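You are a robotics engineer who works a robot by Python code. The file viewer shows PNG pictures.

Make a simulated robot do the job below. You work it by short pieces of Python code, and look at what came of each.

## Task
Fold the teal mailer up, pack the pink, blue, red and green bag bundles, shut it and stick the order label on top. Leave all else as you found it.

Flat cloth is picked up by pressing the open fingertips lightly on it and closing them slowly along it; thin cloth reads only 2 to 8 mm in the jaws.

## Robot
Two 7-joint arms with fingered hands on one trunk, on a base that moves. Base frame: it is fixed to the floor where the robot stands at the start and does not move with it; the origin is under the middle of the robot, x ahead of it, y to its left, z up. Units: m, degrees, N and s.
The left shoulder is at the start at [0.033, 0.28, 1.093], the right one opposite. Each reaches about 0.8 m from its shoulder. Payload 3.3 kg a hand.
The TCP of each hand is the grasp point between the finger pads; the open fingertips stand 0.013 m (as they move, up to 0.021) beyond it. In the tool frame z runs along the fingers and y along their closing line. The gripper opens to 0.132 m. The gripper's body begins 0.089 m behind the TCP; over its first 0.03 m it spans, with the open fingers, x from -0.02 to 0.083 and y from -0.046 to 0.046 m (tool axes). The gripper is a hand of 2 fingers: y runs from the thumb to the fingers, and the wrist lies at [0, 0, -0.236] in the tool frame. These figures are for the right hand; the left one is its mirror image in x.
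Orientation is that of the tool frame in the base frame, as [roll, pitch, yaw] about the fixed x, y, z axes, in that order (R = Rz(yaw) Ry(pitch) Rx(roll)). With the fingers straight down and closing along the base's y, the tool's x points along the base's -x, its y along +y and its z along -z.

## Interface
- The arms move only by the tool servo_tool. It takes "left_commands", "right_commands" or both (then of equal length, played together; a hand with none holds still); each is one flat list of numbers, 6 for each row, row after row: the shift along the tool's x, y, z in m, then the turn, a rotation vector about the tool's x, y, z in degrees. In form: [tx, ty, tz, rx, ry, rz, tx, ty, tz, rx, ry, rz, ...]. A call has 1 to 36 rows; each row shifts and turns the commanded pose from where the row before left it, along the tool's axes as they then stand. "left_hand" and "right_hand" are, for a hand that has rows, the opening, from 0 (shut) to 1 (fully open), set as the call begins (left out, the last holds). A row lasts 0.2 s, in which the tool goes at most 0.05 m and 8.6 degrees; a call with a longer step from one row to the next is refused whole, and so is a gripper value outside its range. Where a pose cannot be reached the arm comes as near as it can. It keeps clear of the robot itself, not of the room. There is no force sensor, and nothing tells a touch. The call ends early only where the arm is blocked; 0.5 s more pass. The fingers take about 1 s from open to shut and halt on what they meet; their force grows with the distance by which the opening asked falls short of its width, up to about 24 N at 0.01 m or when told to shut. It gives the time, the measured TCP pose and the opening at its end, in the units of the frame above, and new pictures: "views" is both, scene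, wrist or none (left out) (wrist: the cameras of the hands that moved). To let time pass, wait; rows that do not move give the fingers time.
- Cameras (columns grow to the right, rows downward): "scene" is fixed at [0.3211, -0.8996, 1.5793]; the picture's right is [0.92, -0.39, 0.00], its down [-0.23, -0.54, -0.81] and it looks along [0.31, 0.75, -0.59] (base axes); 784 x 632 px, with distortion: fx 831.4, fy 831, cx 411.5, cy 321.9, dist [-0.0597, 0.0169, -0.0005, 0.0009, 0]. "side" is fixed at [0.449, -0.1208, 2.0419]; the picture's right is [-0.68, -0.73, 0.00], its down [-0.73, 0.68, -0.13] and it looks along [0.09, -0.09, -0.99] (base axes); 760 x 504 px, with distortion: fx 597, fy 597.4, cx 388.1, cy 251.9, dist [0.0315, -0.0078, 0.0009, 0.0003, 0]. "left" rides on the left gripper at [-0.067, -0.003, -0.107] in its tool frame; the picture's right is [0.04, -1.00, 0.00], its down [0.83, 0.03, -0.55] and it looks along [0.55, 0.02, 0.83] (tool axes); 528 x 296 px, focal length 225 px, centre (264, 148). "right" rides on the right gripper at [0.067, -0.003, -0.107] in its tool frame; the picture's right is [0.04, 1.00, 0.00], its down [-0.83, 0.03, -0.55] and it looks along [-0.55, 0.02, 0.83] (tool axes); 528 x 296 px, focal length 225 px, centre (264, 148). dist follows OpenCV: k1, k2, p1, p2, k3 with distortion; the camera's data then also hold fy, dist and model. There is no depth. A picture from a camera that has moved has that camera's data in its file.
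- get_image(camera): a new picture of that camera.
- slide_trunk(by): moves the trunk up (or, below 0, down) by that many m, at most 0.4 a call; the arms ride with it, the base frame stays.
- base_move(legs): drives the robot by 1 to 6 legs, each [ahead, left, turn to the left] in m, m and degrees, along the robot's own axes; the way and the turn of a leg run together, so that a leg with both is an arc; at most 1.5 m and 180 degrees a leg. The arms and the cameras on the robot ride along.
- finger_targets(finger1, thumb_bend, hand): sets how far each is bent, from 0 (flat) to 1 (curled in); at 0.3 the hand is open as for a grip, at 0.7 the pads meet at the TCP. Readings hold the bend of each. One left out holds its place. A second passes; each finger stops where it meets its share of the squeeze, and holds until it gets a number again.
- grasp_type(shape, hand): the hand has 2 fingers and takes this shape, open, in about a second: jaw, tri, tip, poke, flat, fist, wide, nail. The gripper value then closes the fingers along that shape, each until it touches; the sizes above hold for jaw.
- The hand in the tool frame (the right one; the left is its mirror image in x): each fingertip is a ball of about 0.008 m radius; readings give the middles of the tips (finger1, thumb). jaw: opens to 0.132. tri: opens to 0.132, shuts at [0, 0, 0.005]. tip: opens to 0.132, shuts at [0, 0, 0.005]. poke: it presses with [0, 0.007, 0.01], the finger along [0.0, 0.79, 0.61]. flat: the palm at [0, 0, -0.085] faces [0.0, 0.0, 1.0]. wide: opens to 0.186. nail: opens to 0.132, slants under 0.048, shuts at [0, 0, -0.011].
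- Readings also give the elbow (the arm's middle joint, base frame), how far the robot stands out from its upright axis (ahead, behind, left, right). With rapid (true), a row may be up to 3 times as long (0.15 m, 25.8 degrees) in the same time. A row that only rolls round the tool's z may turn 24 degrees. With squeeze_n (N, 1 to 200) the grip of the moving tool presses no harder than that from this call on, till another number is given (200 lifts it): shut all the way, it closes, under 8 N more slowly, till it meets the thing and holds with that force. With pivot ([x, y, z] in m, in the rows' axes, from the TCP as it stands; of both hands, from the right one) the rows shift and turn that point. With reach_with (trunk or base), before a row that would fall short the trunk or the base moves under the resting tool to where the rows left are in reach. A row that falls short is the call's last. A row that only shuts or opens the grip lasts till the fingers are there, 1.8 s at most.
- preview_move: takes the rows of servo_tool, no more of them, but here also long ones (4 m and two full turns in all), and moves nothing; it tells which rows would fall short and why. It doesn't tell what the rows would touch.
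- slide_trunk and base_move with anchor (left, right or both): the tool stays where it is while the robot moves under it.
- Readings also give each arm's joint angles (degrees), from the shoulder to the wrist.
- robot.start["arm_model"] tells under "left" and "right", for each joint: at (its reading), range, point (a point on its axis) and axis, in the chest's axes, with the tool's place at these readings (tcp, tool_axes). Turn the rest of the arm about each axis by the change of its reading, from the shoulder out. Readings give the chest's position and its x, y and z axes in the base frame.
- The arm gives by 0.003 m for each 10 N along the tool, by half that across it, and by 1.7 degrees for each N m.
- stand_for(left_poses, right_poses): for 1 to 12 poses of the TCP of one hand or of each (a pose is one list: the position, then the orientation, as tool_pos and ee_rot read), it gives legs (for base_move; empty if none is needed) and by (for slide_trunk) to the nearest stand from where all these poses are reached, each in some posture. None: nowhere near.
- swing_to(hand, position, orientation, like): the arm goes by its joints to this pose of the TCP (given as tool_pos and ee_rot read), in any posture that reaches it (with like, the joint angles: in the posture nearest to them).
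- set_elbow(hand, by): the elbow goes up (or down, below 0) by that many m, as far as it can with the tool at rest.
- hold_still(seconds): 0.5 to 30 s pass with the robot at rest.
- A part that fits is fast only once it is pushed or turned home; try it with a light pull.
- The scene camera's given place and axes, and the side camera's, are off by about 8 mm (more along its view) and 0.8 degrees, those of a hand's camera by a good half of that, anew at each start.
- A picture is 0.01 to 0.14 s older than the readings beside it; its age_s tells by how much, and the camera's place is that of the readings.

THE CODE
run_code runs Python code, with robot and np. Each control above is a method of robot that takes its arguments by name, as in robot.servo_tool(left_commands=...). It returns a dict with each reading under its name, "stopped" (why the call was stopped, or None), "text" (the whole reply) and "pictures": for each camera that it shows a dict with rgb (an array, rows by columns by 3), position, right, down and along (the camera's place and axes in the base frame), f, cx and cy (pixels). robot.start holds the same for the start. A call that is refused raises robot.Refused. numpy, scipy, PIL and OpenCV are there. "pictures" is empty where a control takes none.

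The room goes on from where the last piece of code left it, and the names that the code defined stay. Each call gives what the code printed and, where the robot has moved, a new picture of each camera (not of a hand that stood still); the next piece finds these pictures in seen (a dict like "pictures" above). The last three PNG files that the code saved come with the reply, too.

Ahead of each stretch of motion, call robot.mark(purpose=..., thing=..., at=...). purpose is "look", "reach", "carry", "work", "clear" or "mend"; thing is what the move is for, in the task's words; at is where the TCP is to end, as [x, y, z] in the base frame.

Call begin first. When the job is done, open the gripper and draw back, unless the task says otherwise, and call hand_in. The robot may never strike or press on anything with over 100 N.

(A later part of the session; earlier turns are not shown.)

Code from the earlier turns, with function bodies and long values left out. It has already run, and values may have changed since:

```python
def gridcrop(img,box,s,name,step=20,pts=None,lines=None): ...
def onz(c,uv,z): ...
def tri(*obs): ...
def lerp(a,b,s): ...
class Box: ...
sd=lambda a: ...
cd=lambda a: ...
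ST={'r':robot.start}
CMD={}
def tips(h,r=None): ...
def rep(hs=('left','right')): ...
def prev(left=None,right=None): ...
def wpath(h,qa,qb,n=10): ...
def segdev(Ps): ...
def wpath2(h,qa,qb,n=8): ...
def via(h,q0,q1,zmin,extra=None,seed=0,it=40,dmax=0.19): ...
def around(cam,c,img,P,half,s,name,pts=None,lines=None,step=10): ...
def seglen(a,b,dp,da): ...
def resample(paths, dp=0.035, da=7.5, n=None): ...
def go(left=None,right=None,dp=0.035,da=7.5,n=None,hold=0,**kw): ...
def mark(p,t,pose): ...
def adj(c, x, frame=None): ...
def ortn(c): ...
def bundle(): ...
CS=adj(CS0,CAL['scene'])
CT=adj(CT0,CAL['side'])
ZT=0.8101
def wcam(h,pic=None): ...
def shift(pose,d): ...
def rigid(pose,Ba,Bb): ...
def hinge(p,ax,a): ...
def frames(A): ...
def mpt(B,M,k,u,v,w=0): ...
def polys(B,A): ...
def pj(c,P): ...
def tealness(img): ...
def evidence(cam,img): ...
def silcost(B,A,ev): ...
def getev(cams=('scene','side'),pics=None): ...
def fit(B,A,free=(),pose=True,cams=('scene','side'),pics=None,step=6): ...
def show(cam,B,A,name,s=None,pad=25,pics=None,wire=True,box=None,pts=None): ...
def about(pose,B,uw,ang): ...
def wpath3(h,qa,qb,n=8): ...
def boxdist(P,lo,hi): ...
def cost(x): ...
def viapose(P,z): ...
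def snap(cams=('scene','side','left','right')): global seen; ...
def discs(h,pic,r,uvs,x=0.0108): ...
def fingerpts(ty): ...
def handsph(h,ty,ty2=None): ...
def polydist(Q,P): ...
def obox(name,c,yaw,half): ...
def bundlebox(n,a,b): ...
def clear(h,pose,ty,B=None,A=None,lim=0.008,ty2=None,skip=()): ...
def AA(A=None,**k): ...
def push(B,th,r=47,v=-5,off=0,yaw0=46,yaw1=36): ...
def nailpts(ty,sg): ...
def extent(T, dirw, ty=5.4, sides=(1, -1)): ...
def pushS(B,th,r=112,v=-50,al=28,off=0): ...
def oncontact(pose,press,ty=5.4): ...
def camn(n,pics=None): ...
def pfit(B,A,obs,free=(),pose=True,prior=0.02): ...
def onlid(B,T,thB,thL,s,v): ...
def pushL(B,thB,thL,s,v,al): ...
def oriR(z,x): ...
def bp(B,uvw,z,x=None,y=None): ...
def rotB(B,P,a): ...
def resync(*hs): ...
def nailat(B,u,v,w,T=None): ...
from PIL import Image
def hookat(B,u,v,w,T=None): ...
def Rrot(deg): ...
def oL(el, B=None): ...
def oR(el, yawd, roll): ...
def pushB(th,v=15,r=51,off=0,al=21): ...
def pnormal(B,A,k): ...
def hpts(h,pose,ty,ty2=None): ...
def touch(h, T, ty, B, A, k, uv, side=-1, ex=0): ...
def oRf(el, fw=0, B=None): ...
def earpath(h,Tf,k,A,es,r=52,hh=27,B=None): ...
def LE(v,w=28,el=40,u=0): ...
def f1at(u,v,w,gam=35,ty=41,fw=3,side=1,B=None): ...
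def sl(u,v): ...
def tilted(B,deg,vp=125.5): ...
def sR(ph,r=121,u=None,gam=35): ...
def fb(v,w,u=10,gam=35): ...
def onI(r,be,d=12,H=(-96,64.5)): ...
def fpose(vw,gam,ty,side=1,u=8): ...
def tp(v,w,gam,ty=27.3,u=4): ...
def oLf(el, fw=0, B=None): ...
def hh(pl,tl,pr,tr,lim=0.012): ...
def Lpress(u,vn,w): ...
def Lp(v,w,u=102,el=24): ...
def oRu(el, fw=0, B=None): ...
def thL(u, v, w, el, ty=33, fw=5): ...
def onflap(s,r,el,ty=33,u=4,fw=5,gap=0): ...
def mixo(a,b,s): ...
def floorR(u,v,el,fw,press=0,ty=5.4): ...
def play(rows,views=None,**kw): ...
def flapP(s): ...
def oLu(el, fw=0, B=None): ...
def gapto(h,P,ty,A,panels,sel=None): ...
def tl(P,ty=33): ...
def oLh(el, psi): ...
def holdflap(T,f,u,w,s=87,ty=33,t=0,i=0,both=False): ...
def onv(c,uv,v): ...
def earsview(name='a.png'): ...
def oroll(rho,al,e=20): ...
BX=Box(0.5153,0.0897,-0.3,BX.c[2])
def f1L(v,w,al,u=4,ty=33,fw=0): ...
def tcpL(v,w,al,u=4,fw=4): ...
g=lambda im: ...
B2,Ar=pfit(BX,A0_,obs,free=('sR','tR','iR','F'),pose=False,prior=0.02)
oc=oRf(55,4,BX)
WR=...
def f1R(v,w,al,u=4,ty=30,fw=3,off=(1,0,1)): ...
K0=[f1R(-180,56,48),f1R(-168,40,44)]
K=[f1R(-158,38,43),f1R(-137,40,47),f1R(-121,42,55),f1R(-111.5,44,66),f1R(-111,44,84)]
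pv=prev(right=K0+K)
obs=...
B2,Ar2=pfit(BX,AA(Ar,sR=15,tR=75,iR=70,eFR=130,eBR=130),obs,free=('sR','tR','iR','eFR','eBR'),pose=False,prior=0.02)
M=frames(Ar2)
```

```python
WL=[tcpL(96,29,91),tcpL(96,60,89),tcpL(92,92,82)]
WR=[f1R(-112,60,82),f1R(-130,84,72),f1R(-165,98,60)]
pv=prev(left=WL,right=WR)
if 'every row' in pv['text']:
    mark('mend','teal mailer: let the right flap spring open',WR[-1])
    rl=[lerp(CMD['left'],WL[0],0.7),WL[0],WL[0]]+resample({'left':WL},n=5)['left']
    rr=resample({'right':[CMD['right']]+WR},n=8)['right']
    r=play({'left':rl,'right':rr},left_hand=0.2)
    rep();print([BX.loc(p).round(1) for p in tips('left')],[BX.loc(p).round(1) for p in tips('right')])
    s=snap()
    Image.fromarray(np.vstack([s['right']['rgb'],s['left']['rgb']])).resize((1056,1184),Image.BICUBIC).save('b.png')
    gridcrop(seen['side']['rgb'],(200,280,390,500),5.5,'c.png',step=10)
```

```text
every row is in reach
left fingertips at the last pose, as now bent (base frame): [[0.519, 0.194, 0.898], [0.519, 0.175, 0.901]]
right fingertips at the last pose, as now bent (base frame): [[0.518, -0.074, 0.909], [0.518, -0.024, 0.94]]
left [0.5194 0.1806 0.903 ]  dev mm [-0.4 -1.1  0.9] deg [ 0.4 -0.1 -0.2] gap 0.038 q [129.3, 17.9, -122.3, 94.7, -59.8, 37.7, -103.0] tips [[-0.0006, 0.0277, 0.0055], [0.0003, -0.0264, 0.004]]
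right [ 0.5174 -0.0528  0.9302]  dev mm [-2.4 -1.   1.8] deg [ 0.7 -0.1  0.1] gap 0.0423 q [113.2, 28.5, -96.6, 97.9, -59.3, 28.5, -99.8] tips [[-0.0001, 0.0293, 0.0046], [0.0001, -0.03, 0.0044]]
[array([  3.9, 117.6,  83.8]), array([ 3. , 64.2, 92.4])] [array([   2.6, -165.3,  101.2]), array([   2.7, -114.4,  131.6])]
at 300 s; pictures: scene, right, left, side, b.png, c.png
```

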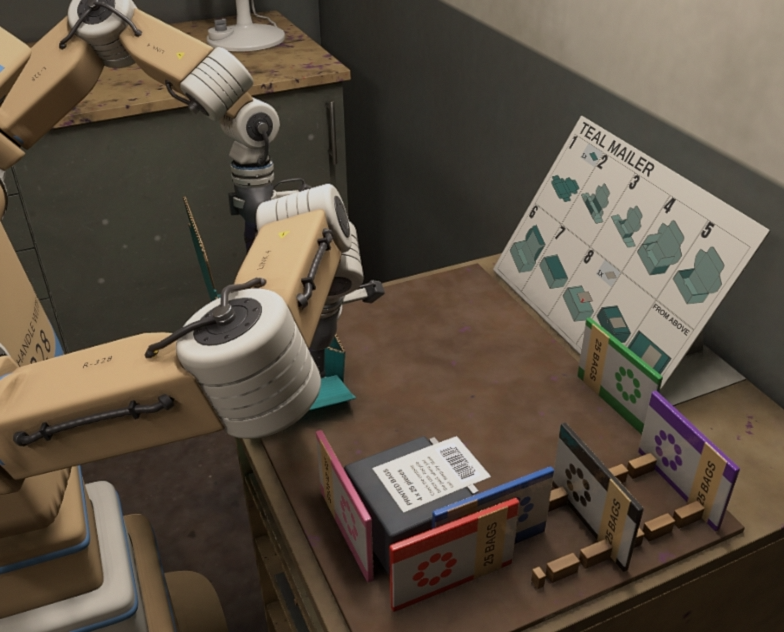

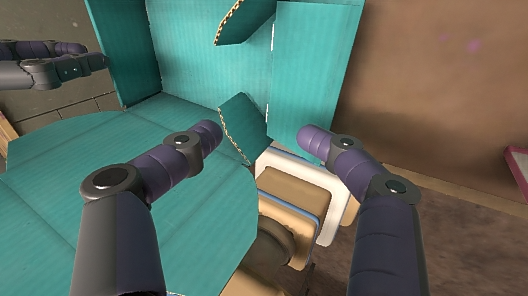

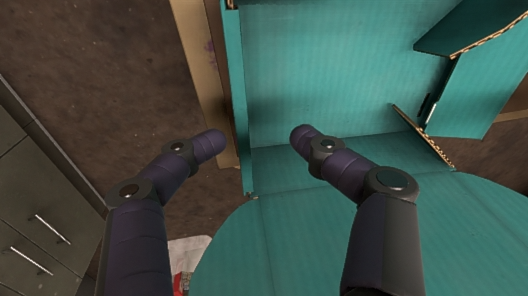

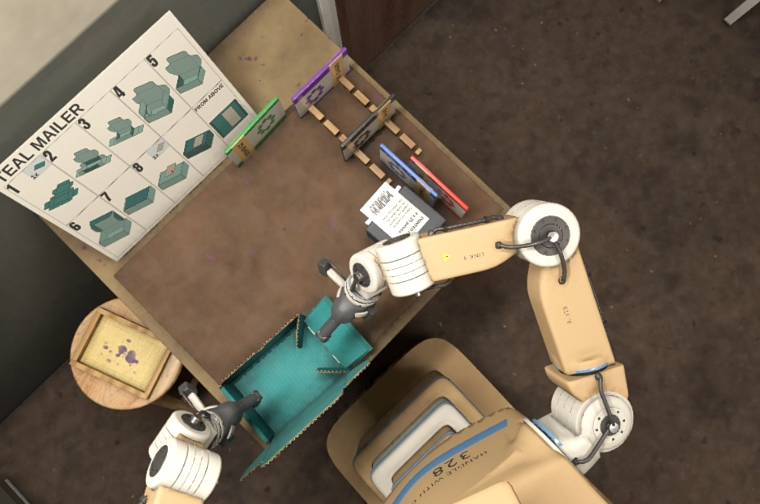

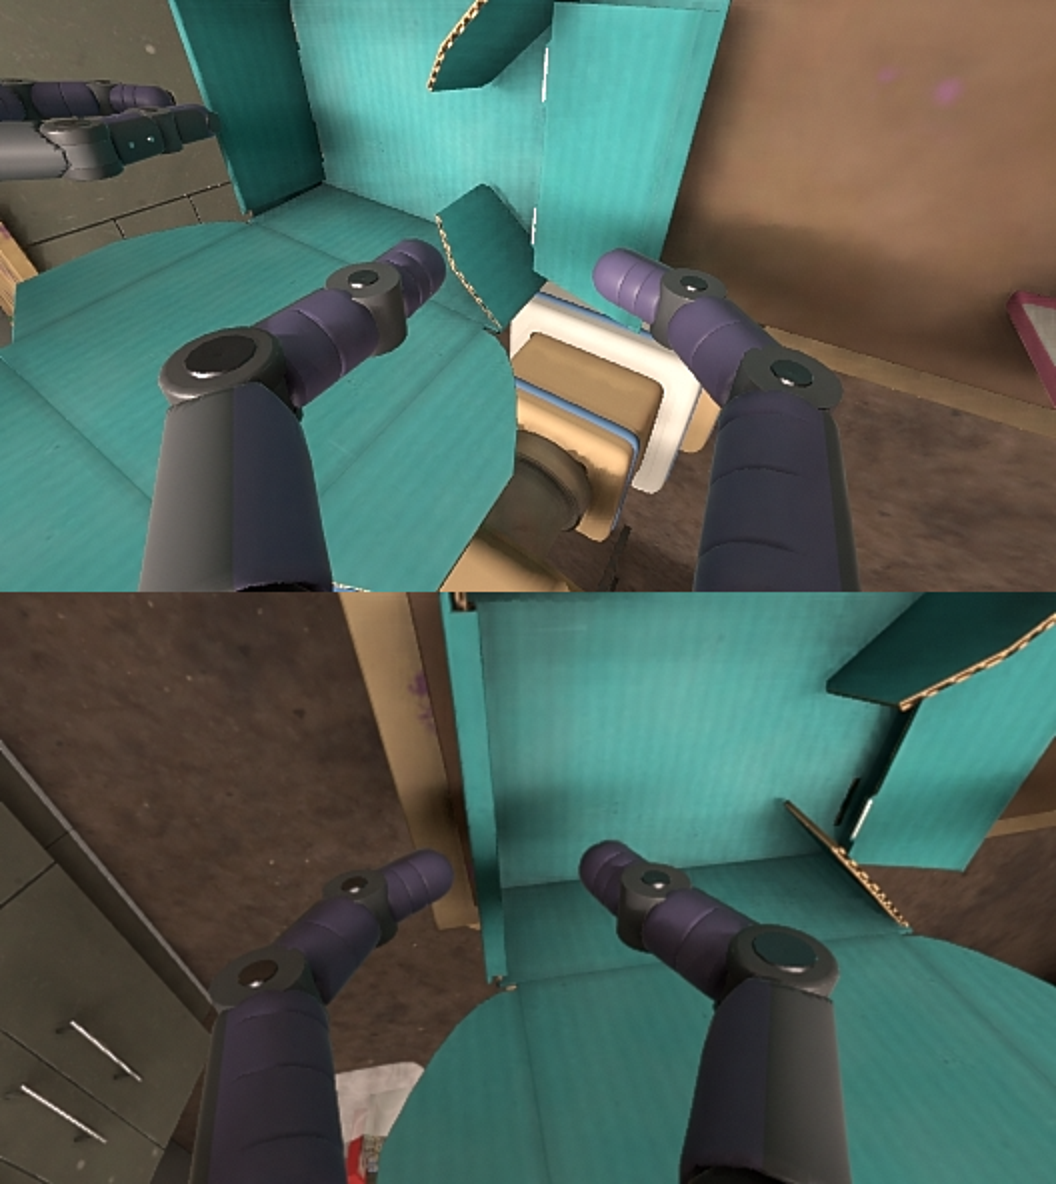

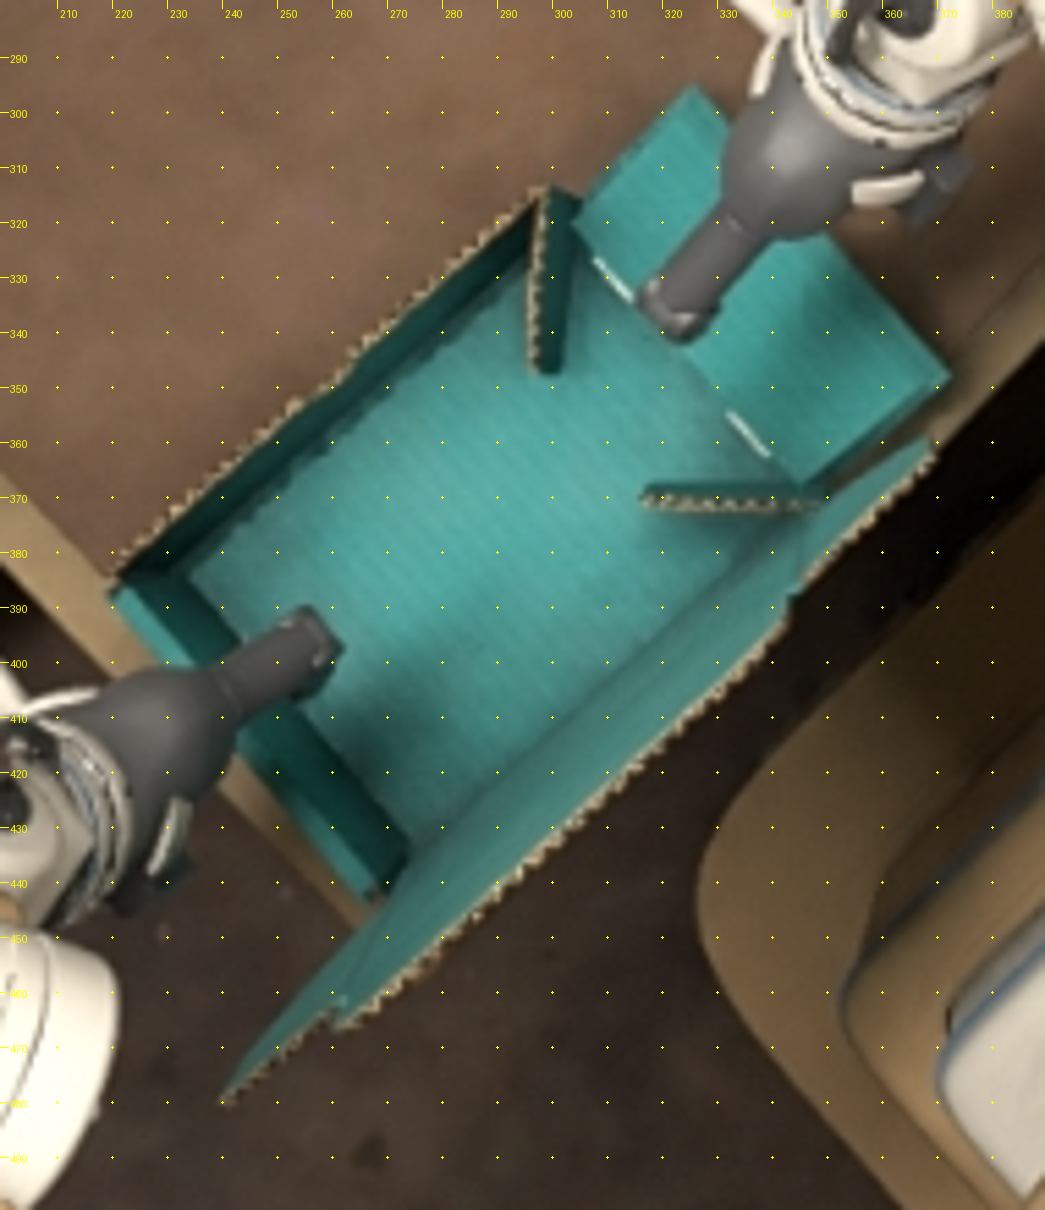

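```python
gridcrop(seen['right']['rgb'],(190,0,390,190),6,'a.png',step=10)
gridcrop(seen['left']['rgb'],(370,0,528,190),6.5,'b.png',step=10)
```

```text
at 300 s; pictures: a.png, b.png
```

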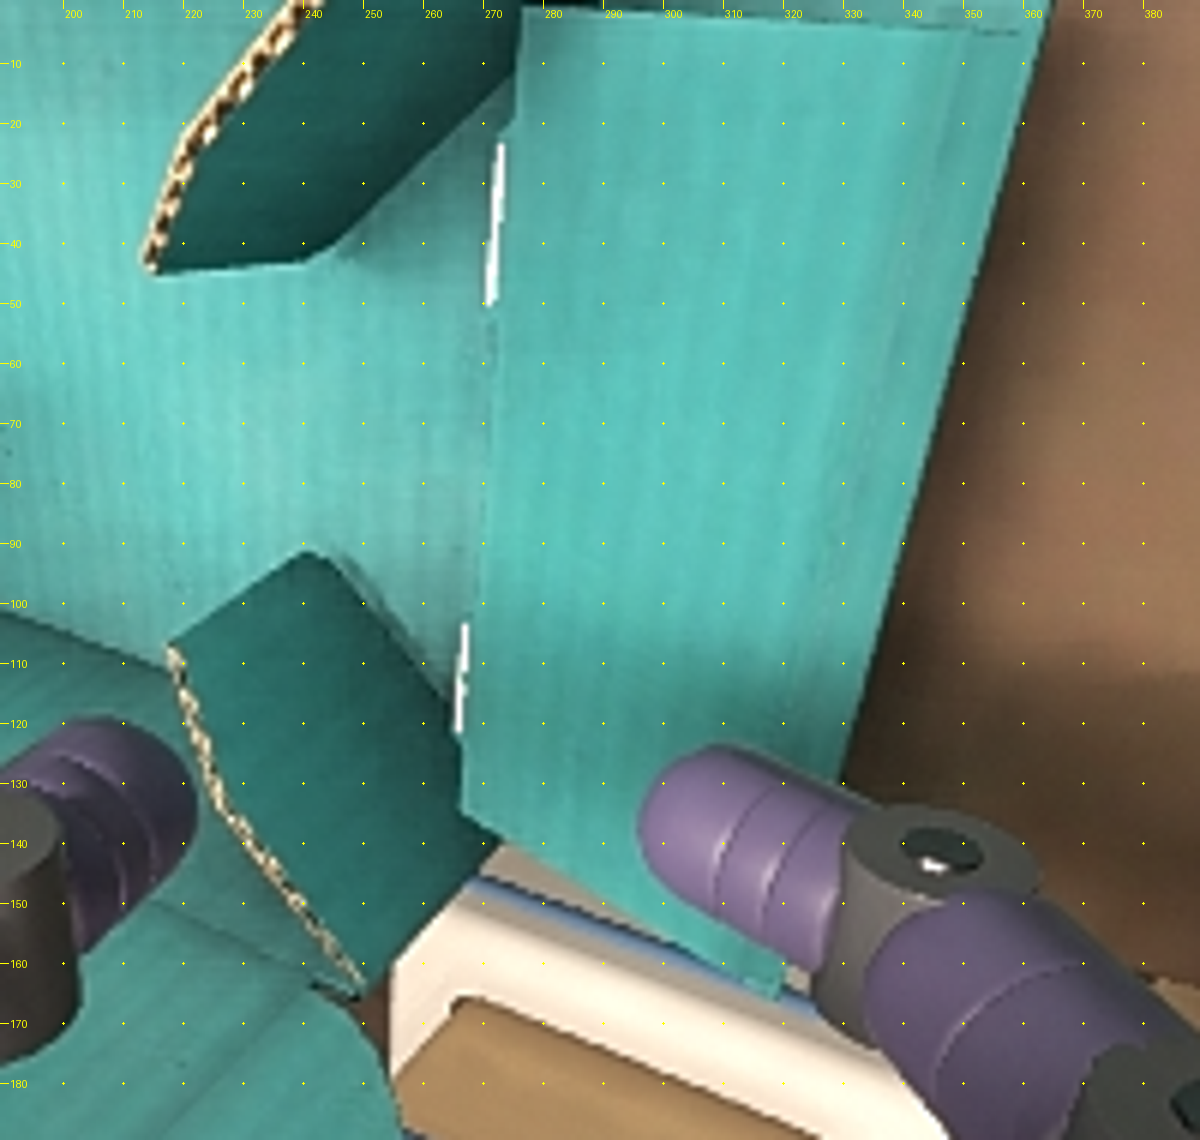

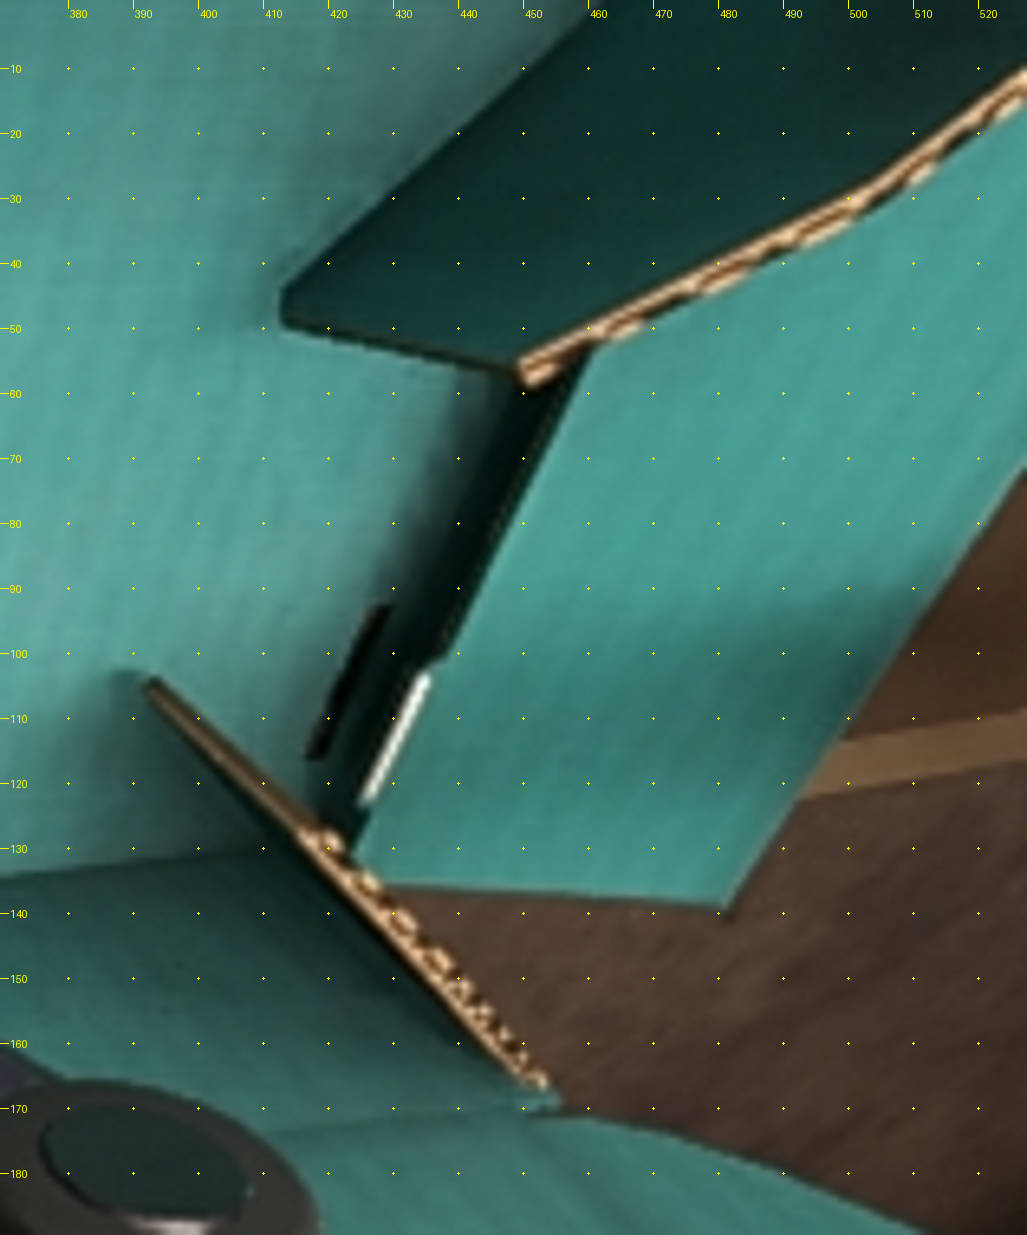

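```python
cR=wcam('right',seen['right']);cL=wcam('left',seen['left'])
for nm,o in [('back stripe front end',[(cR,(267,103.5)),(cL,(434.7,103)),(CT,(332,354.5))]),('back stripe back end',[(cR,(265.8,121.5)),(cL,(425.8,122.5)),(CT,(339.2,362.3))]),
 ('outer wall back corner',[(cR,(319.3,166)),(cL,(481,140)),(CT,(372.5,347.7))]),('front ear tip',[(cR,(214.7,44.5)),(cL,(450.8,58)),(CT,(296.5,347))]),('back ear tip',[(cR,(218.3,107.5)),(cL,(417.5,128)),(CT,(316.3,370.5))])]:
    P,e=tri(*o);print(nm,BX.loc(P).round(1),round(e*1000,1))
print('slot',BX.loc(onz(cL,(428.3,92.7),ZT)).round(1),BX.loc(onz(cL,(417.7,116),ZT)).round(1))
print('outer front corner',BX.loc(tri((CT,(325.2,295)),(CS,(355.5,397)))[0]).round(1))
```

```text
back stripe front end [-27.7 -90.8  18.1] 1.1
back stripe back end [-49.3 -90.8  18.3] 1.6
outer wall back corner [ -73.9 -159.9   27.9] 2.1
front ear tip [ 28.5 -52.9  50.3] 1.2
back ear tip [-31.1 -51.3  49.9] 1.2
slot [-25.3 -96.    0. ] [-52.9 -95.1   0. ]
outer front corner [  69.6 -161.2   27. ]
at 300 s; pictures: none, as the robot has not moved
```

```python
BX=Box(0.5135,0.0897,-0.3,BX.c[2])
Ar3=AA(Ar,sR=26,tR=95,iR=71,eFR=135,eBR=135)
def floorH(h,T,u,v,press=0,ty=5.4,z0=None):
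    P=(BX.p(u,v,30),T);nm,Q,rr=hpts(h,P,ty);k=(Q[:,2]-rr).argmin();lo=Q[k]-[0,0,rr[k]]
    tipc=P[0]+T@np.array([0,0,0.0178]);d=BX.p(u,v,0)-tipc;d[2]=(z0 or ZT)-lo[2]-press/1000
    return (P[0]+d,T)
def tcpR(v,w,al,u=0,fw=3): return (BX.p(u+1,v,w),oRf(al,fw,BX))
TLp=oLf(66,3,BX)
WL=[(BX.p(3,55,88),oLf(72,3,BX)),floorH('left',TLp,0,32,-25),floorH('left',TLp,0,30,9)]
WR=[tcpR(-131,92,76),tcpR(-127,55,88),tcpR(-127,19,90)]
for h,W,ty in (('left',WL,6),('right',WR,53.5)):
    for a,b in zip([CMD[h]]+W[:-1],W):
        for f in (0.25,0.5,0.75,1): 
            c=clear(h,lerp(a,b,f),ty,BX,Ar3,skip=('base','mat','table'),lim=0.008)
            if c: print(h,tl(lerp(a,b,f),ty),c)
pv=prev(left=WL,right=WR)
if 'every row' in pv['text']:
    mark('mend','teal mailer: take hold of the stuck right inner wall',WR[-1])
    r=go(left=WL,right=WR,dp=0.02,left_hand=0,right_hand=0.68)
    rep();print([BX.loc(p).round(1) for p in tips('left')],[BX.loc(p).round(1) for p in tips('right')])
    s=snap()
    Image.fromarray(np.vstack([s['right']['rgb'],s['left']['rgb']])).resize((1056,1184),Image.BICUBIC).save('b.png')
    gridcrop(seen['scene']['rgb'],(225,320,375,430),8,'a.png',step=10)
```

```text
left [array([ 1.2, 46.8, 48.7]), array([ 1.2, 35.7, 53.2])] ['tL/fmid 8', 'iL/fmid 7']
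left [array([ 0.7, 42.7, 37.8]), array([ 0.7, 31.7, 42.6])] ['sL/fmid 4', 'tL/fmid -1', 'iL/fmid -0']
left [array([ 0.7, 42.2, 29.3]), array([ 0.7, 31.2, 34.1])] ['eFL/fmid 5', 'sL/fprox 3', 'tL/fmid -1', 'iL/fmid -1']
left [array([ 0.7, 41.7, 20.8]), array([ 0.7, 30.7, 25.6])] ['eFL/fmid 3', 'eBL/fmid 5', 'sL/fprox 1', 'tL/fprox -4', 'iL/fprox -4']
left [array([ 0.7, 41.2, 12.3]), array([ 0.7, 30.2, 17.1])] ['eFL/fprox 1', 'eBL/fmid 5', 'sL/fprox -1', 'tL/fprox -5', 'iL/fprox -5']
left [array([ 0.7, 40.7,  3.8]), array([ 0.7, 29.7,  8.6])] ['eFL/fprox 0', 'eBL/fprox 3', 'sL/fprox -2', 'tL/fprox -5', 'iL/fprox -6']
every row is in reach
left fingertips at the last pose, as now bent (base frame): [[0.514, 0.149, 0.806], [0.514, 0.1, 0.829]]
right fingertips at the last pose, as now bent (base frame): [[0.512, -0.065, 0.824], [0.512, -0.006, 0.825]]
left [0.5146 0.1271 0.8249]  dev mm [-0.   0.2  4. ] deg [ 0.6 -0.2 -0. ] gap 0.0001 q [113.2, 25.7, -118.1, 100.0, -44.9, 22.6, -101.2] tips [[-0.0005, 0.0021, 0.0028], [-0.0003, -0.0082, 0.005]]
right [ 0.5126 -0.0375  0.8292]  dev mm [-1.2 -0.2  0.1] deg [ 0.7 -0.1 -0.1] gap 0.0864 q [115.6, -3.8, -115.4, 80.5, -66.3, 28.6, -94.5] tips [[0.0002, 0.0525, 0.0053], [0.0004, -0.0525, 0.0048]]
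[array([ 1.3, 38.2, 11.4]), array([ 0.9, 27.9, 13.5])] [array([  -0.4, -179.6,   13.2]), array([  0. , -74.6,  14.9])]
at 303 s; pictures: scene, right, left, side, b.png, a.png
```

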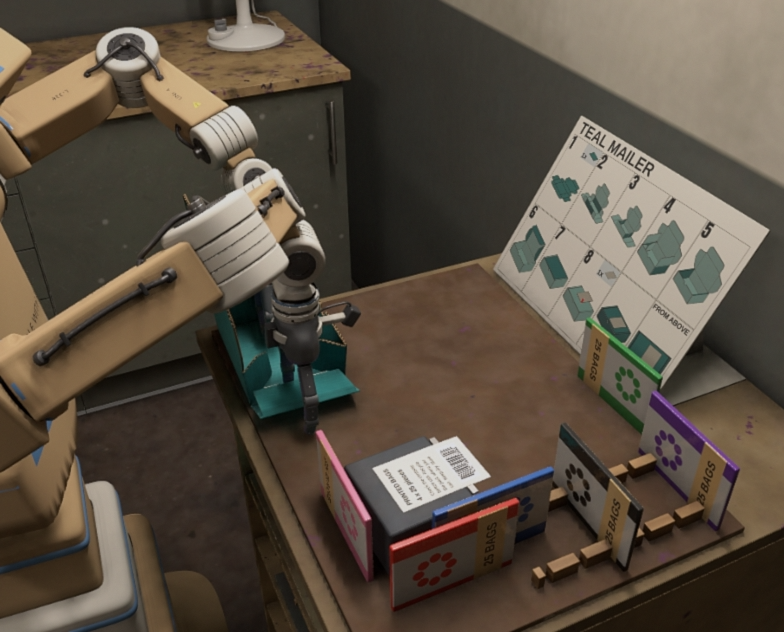

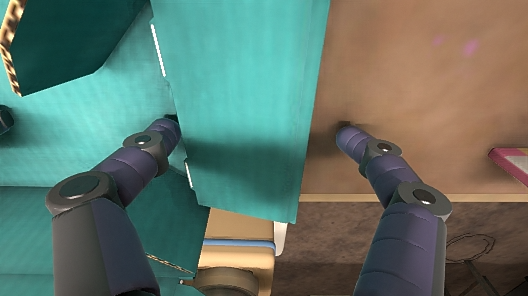

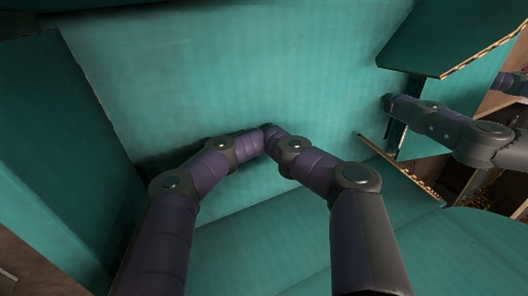

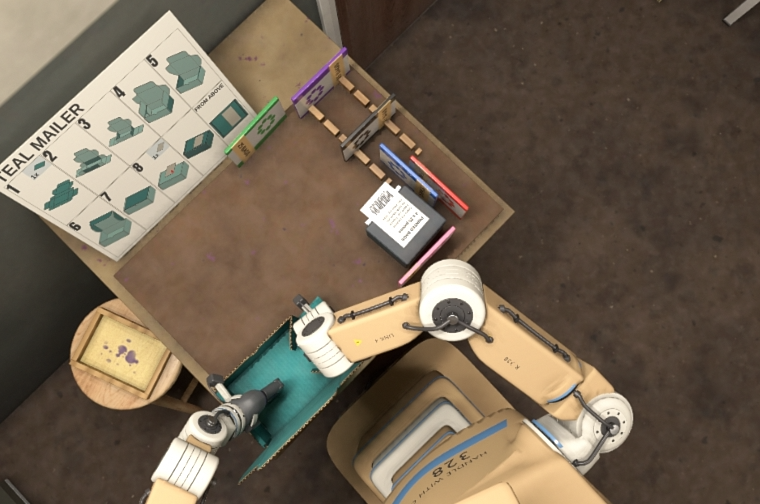

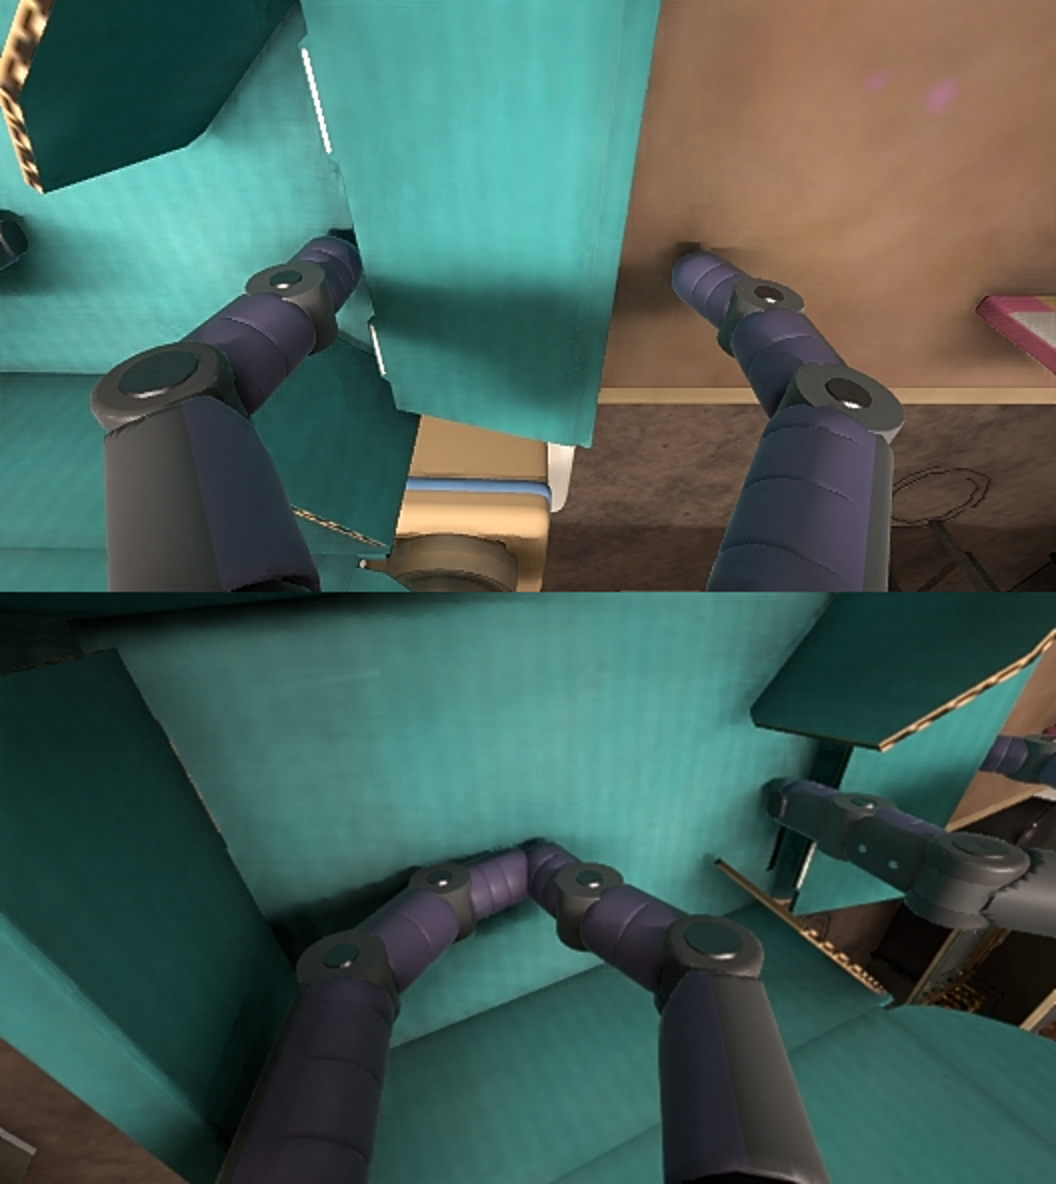

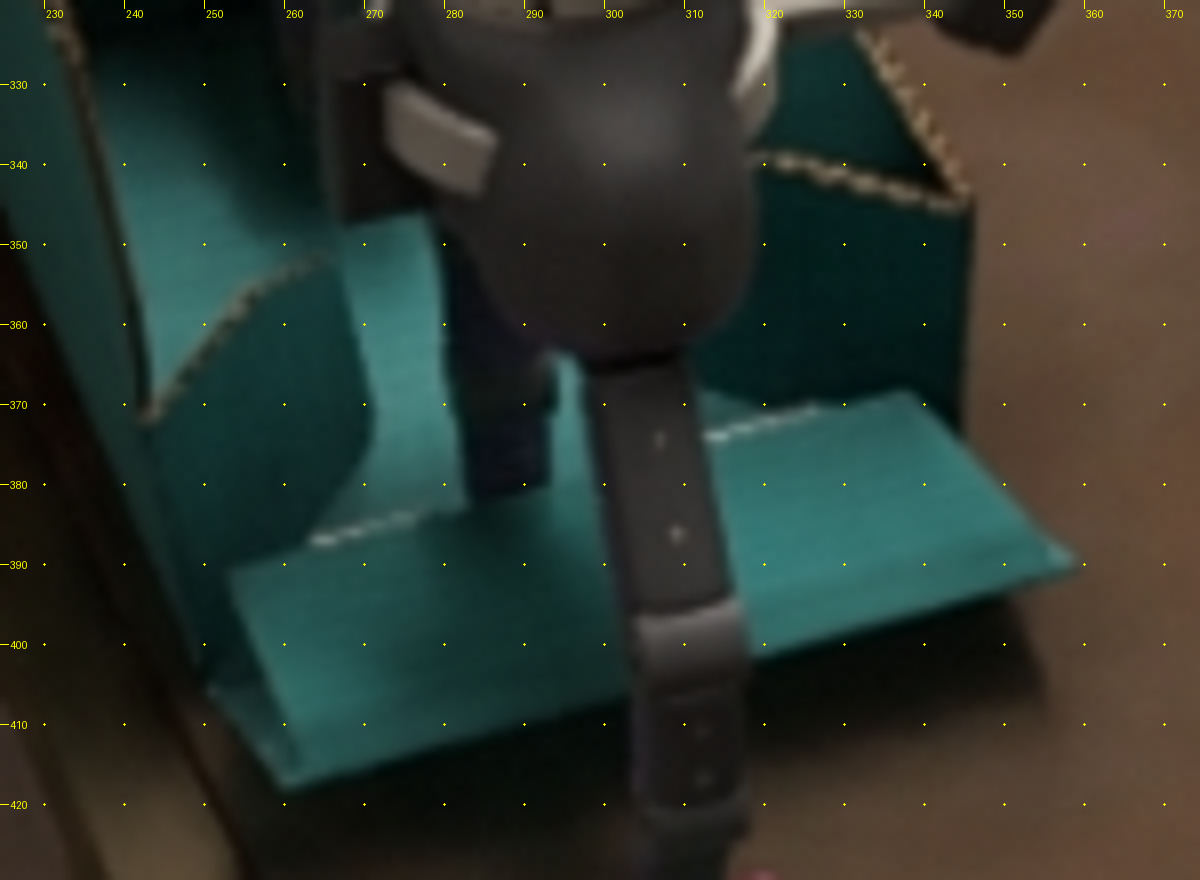

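```python
obs=[('scene','sR',71,-167,(358.3,389.7)),('scene','sR',-71,-167,(260,417.7)),('scene','iR',64,-235,(337.8,368.5)),('scene','iR',-64,-235,(253.3,391)),('scene','F',132,-100.5,(345.2,344)),('scene','B',-133,-100.5,(243,371.3)),('scene','sR',-71,-103,(250.5,406)),
('right','sR',-71,-167,(295,223)),('right','iR',-64,-235,(199,204.5)),('right','iR',48,-235.6,(152.5,25)),('right','iR',25,-235.6,(164,76)),('right','eFR',114,-165.5,(21,95)),('side','sL',71,167,(217.5,390)),('side','dL',-242,146.5,(238,485))]
B2,Ar3=pfit(BX,Ar3,obs,free=('sR','iR','F','B','eFR','lid'),pose=True,prior=0.03)
M=frames(Ar3)
for k,v in (('sR',-167),('tR',-173.5),('iR',-235)): print(k,B2.loc(mpt(B2,M,k,0,v)).round(1))
print('R tips',[B2.loc(p).round(1) for p in tips('right')],'L tips',[B2.loc(p).round(1) for p in tips('left')])
show('right',B2,Ar3,'a.png');show('left',B2,Ar3,'b.png');show('side',B2,Ar3,'c.png')
```

```text
box [0.5163 0.101 ] 2.56 {'sR': 27.9, 'iR': 67.9, 'F': 81.3, 'B': 86.0, 'eFR': 133.8, 'lid': 0.6} res [ 0.1 -3.6 -0.8 -2.5 -0.4 -3.  -1.9 -1.2  1.1 -0.7 -0.2 -0.7 -0.8  0.3 -3.4 -3.3  1.6  0.2  0.1 -1.5  3.1  3.1  1.2 -1.8 -2.4  4.4  0.4 -0.4]
sR [  -0.  -159.2   29.8]
tR [  -0.  -155.4   34.2]
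iR [ -0.  -95.8  22.4]
R tips [array([ -12.7, -190.5,   13.2]), array([ -7. , -85.7,  14.9])] L tips [array([-0.2, 27. , 11.4]), array([-1. , 16.7, 13.5])]
at 303 s; pictures: a.png, b.png, c.png
```

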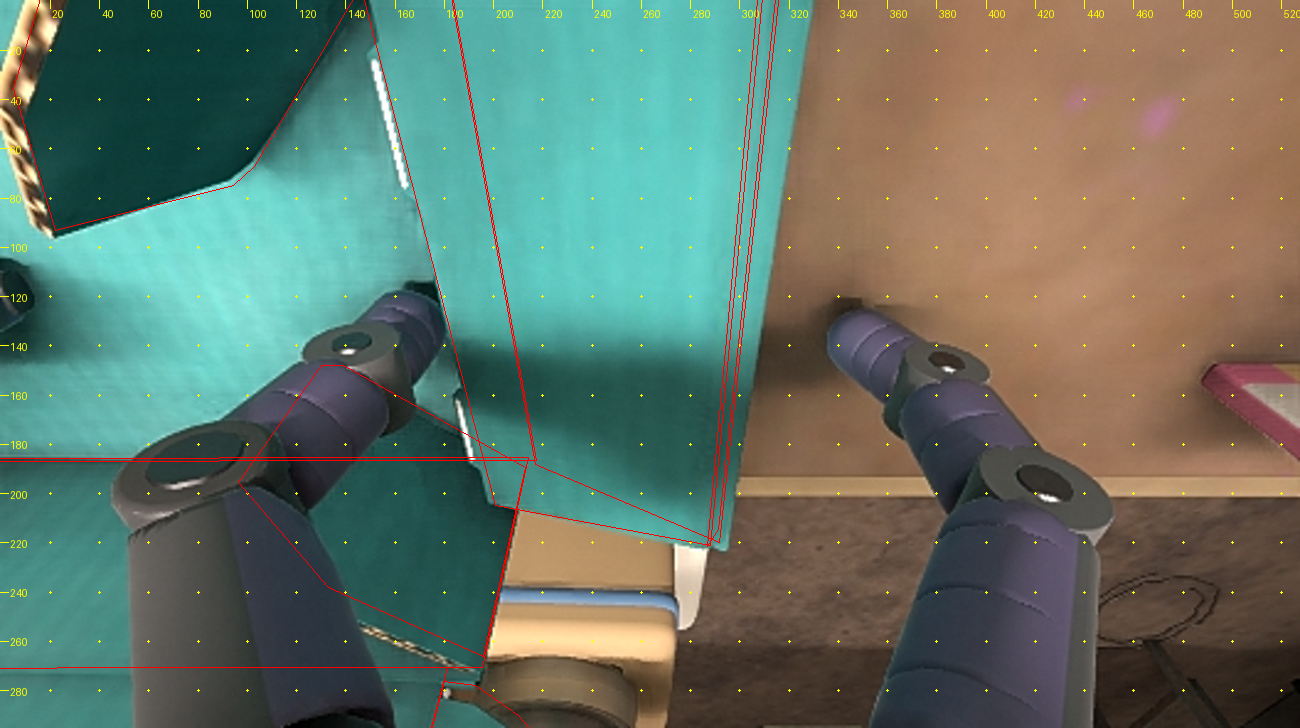

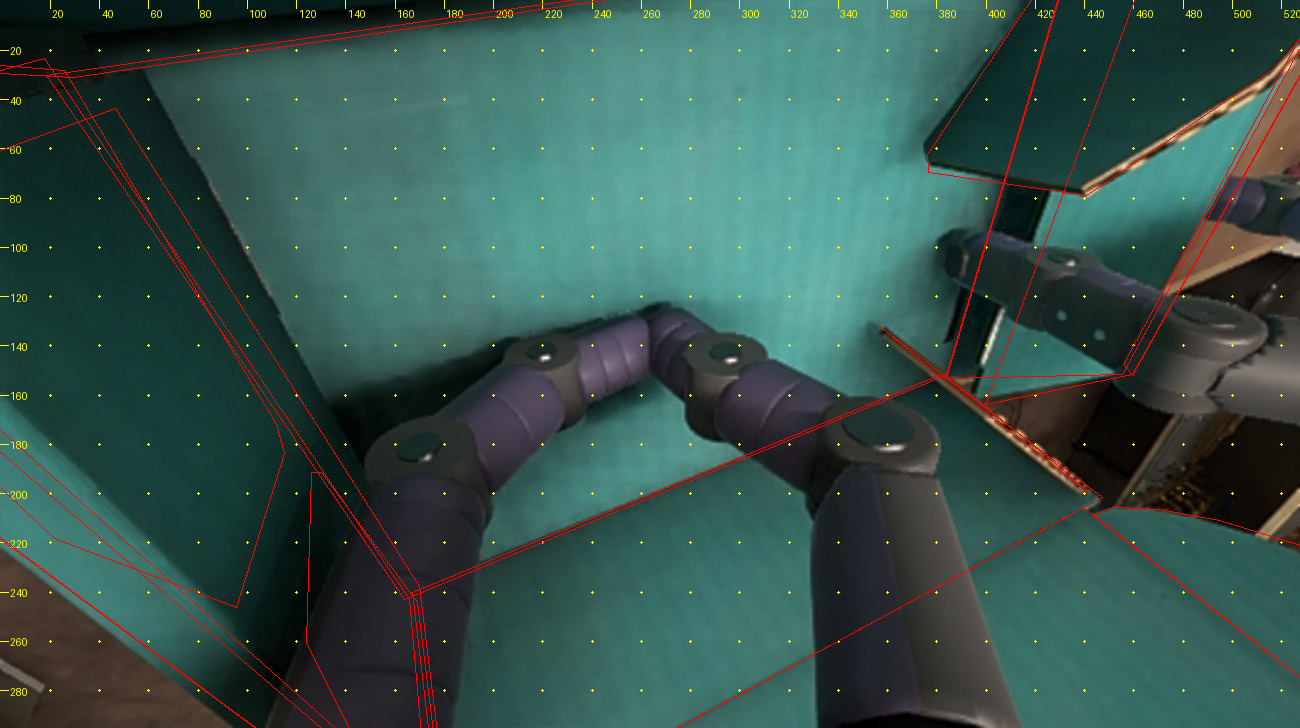

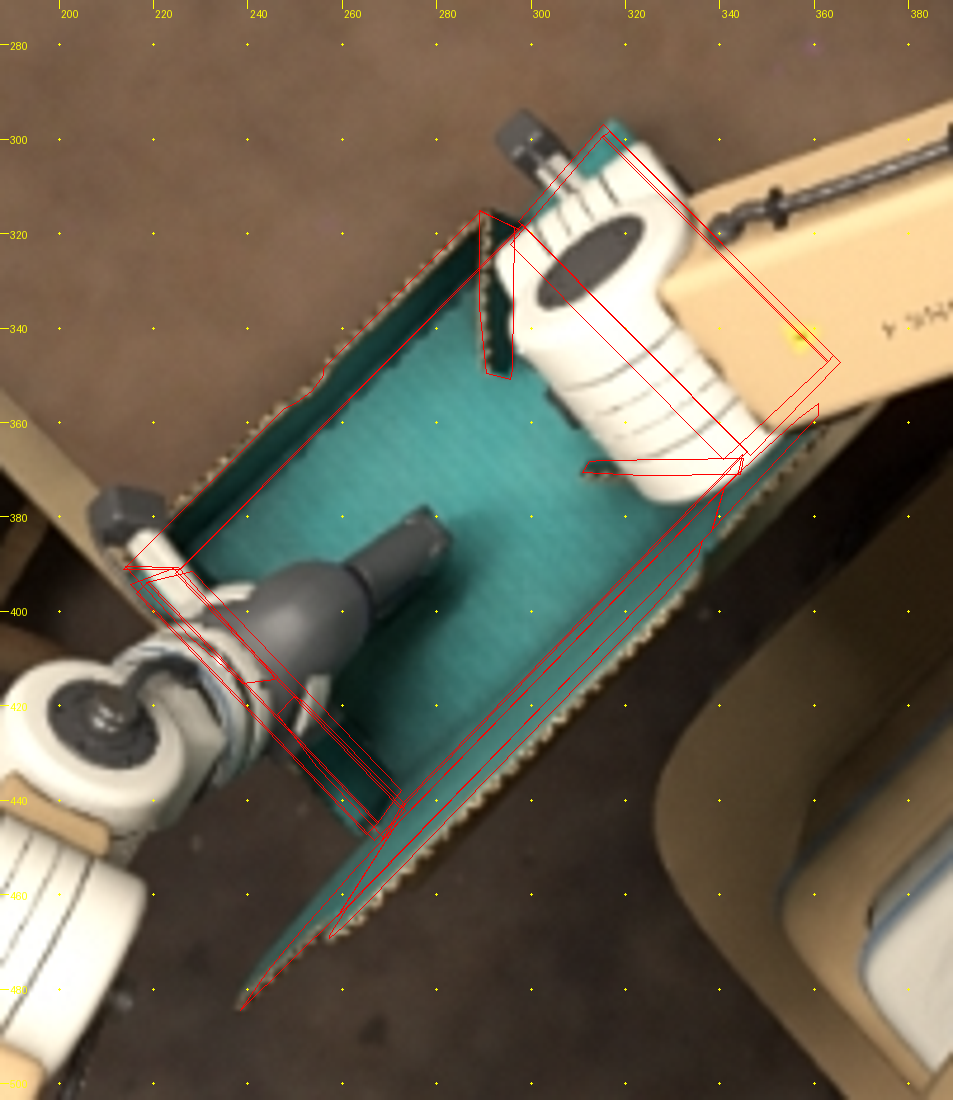

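```python
BX=Box(0.5165,0.098,2.4,BX.c[2])
cR=wcam('right',seen['right']);cL=wcam('left',seen['left'])
for nm,uv,w in [('corner',(329.5,0),28),('corner',(295,223),28),('stripe',(152.5,25),18),('stripe',(164,76),18),('stripe',(186,160),18),('stripe',(191.5,187),18),('edge back',(199,204.5),18),('back crease',(20,186.5),0)]:
    print(nm,BX.loc(onz(cR,uv,ZT+w/1000)).round(1))
for nm,uv,w in [('left foot',(58,28),1),('left foot',(133,165),1),('back crease',(196,226),0),('back crease',(330,176),0),('right slot',(385,138),0)]:
    print(nm,BX.loc(onz(cL,uv,ZT+w/1000)).round(1))
print('R tips',[BX.loc(p).round(1) for p in tips('right')],'L tips',[BX.loc(p).round(1) for p in tips('left')])
```

```text
corner [  56.4 -161.5   28. ]
corner [ -76.9 -159.5   28. ]
stripe [ 47.1 -89.9  18. ]
stripe [ 25.3 -89.1  18. ]
stripe [-27.1 -89.   18. ]
stripe [-50.8 -87.9  18. ]
edge back [-68.9 -89.9  18. ]
back crease [-68.8  56.8   0. ]
left foot [67.8 94.6  1. ]
left foot [ 2.6 96.6  1. ]
back crease [-65.3  81.4   0. ]
back crease [-71.3 -37.7   0. ]
right slot [-50.9 -95.7   0. ]
R tips [array([ -12.2, -187.6,   13.2]), array([ -6.8, -82.7,  14.9])] L tips [array([-0.3, 29.9, 11.4]), array([-1.1, 19.6, 13.5])]
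at 303 s; pictures: none, as the robot has not moved
```

```python
def corner(s): return np.array([-103-64.5*cd(s)-0.9*sd(s),-0.75+64.5*sd(s)])
UG=-9.5
def gripP(s,el,u=UG):
    a=90-el;d=np.array([-126,19.5])-corner(26);c=corner(s)+np.array([d[0]*cd(a)-d[1]*sd(a),d[0]*sd(a)+d[1]*cd(a)])
    return (BX.p(u+1,c[0],c[1]),oRf(el,3,BX))
print(BX.loc(CMD['right'][0]),BX.loc(CMD['left'][0]))
HL=floorH('left',oLf(72,3,BX),-1,22,13)
print(BX.loc(HL[0]),clear('left',HL,6,BX,Ar3,skip=('base','mat','table'),lim=0.01))
SE=[(26,90),(26,70),(26,50),(28,38),(36,38),(48,46),(62,58),(76,68),(90,74)]
for s_,el in SE:
    P=gripP(s_,el);print(s_,el,tl(P,44),clear('right',P,44,BX,AA(Ar3,eFR=90,eBR=90,lid=-3,B=86),skip=('sR','tR','iR'),lim=0.012),hh(HL,6,P,44,0.02))
pv=prev(right=[gripP(*a) for a in SE])
```

```text
[  -8.3286 -135.0732   19.    ] [-0.6606 28.9777 10.7521]
[-0.0684 27.493   6.5867] ['tL/fprox 8', 'iL/fprox 9']
26 90 [array([  -8.8, -170. ,   14.5]), array([ -8.8, -82. ,  14.5])] ['base/ttip 6', 'eBR/ttip 9', 'mat/ftip 7'] 
26 70 [array([  -8.8, -165. ,   12.3]), array([ -8.8, -82.3,  42.4])] ['eBR/tdist 7', 'mat/ftip 5'] 
26 50 [array([  -8.8, -159.6,   12. ]), array([ -8.8, -92.2,  68.6])] ['eBR/ttip 10', 'mat/ftip 5'] 
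28 38 [array([  -8.8, -155.4,   14.7]), array([  -8.8, -101.3,   84.1])] ['mat/ftip 8'] 
36 38 [array([  -8.8, -150.8,   22.3]), array([ -8.8, -96.6,  91.7])] [] 
48 46 [array([  -8.8, -144. ,   31.8]), array([ -8.8, -80.7,  93. ])] [] 
62 58 [array([  -8.8, -134.5,   40.6]), array([ -8.8, -59.9,  87.2])] [] 
76 68 [array([  -8.8, -122.6,   46.5]), array([ -8.8, -41. ,  79.5])] [] 
90 74 [array([  -8.8, -108.6,   48.9]), array([ -8.8, -24. ,  73.1])] ['eBR/ftip 0'] tmid/ttip 17
every row is in reach
right fingertips at the last pose, as now bent (base frame): [[0.511, -0.019, 0.857], [0.507, 0.083, 0.888]]
at 303 s; pictures: scene, side
```

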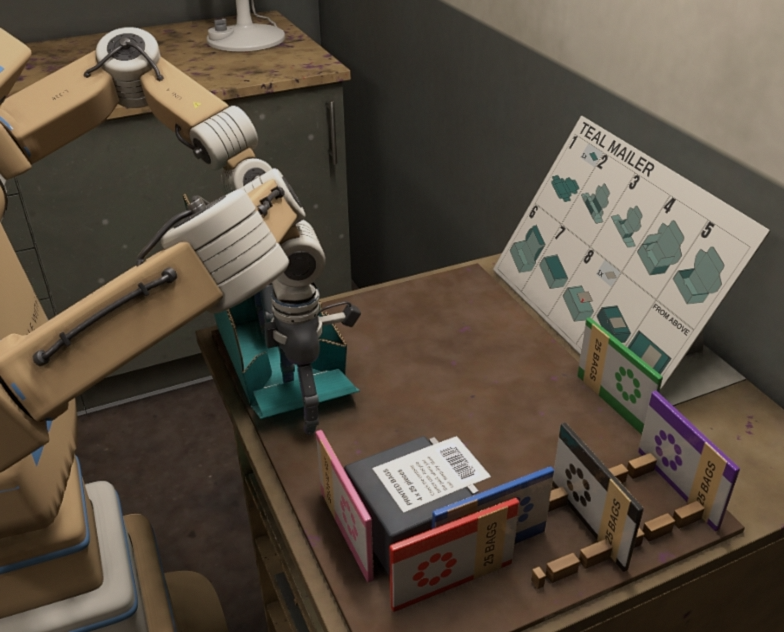

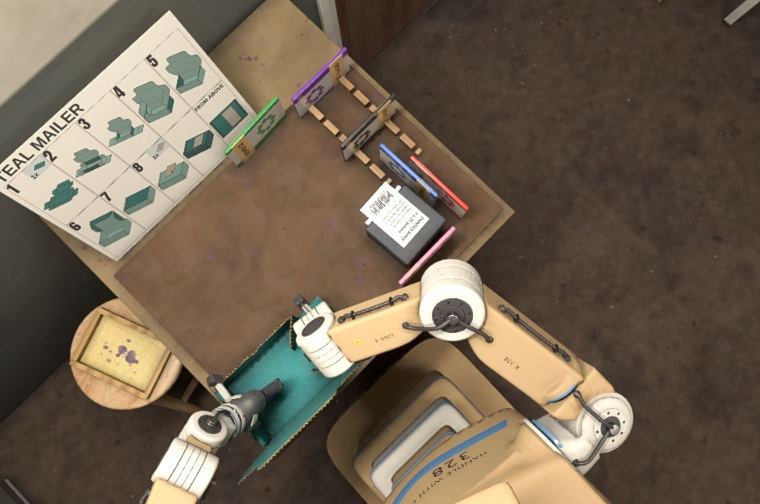

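```python
UG=0
mark('mend','teal mailer: hold the floor',HL)
r=go(left=[HL],n=2)
G=[gripP(s_,el,0) for s_,el in SE]
mark('mend','teal mailer: lift the stuck right inner wall over the ears',G[3])
r=go(right=[G[0]],n=3,hold=3,right_hand=0.45,squeeze_n=8)
rep(('right',));print([BX.loc(p).round(1) for p in tips('right')])
g=ST['r']['right_finger_gap']
if 0.06<g<0.08:
    r=go(right=G[1:4],da=5.5)
rep();print([BX.loc(p).round(1) for p in tips('left')],[BX.loc(p).round(1) for p in tips('right')])
s=snap()
Image.fromarray(np.vstack([s['right']['rgb'],s['left']['rgb']])).resize((1056,1184),Image.BICUBIC).save('b.png')
gridcrop(seen['side']['rgb'],(200,280,390,500),5.5,'c.png',step=10)
```

```text
right [ 0.521  -0.0286  0.8302]  dev mm [-1.8 -0.8  0.6] deg [ 1.1 -0.1 -0.2] gap 0.061 q [115.5, -6.9, -117.4, 74.9, -65.5, 31.5, -99.2] tips [[-0.0001, 0.0388, 0.0054], [0.0005, -0.0375, 0.0056]]
[array([  -1.3, -165.4,   14. ]), array([ -0.5, -89.1,  15.2])]
left [0.5161 0.1266 0.8233]  dev mm [0.8 1.1 6.6] deg [-0.2 -0.3 -0.1] gap 0.0001 q [114.5, 21.5, -118.0, 99.3, -48.6, 21.4, -96.2] tips [[0.0, 0.0018, 0.0025], [-0.0005, -0.0075, 0.0042]]
right [ 0.5204 -0.0341  0.8624]  dev mm [-2.6  0.  -0.2] deg [ 0.7 -0.1  0. ] gap 0.0596 q [95.4, 37.9, -102.0, 97.2, -32.5, 28.3, -112.3] tips [[-0.0002, 0.0379, 0.0051], [0.0005, -0.0375, 0.0056]]
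[array([ 0.7, 29.5, 10.3]), array([ 1.1, 20.1, 11.5])] [array([  -2. , -151.1,   19.1]), array([  -1.5, -104.9,   78.7])]
at 308 s; pictures: scene, right, left, side, b.png, c.png
```

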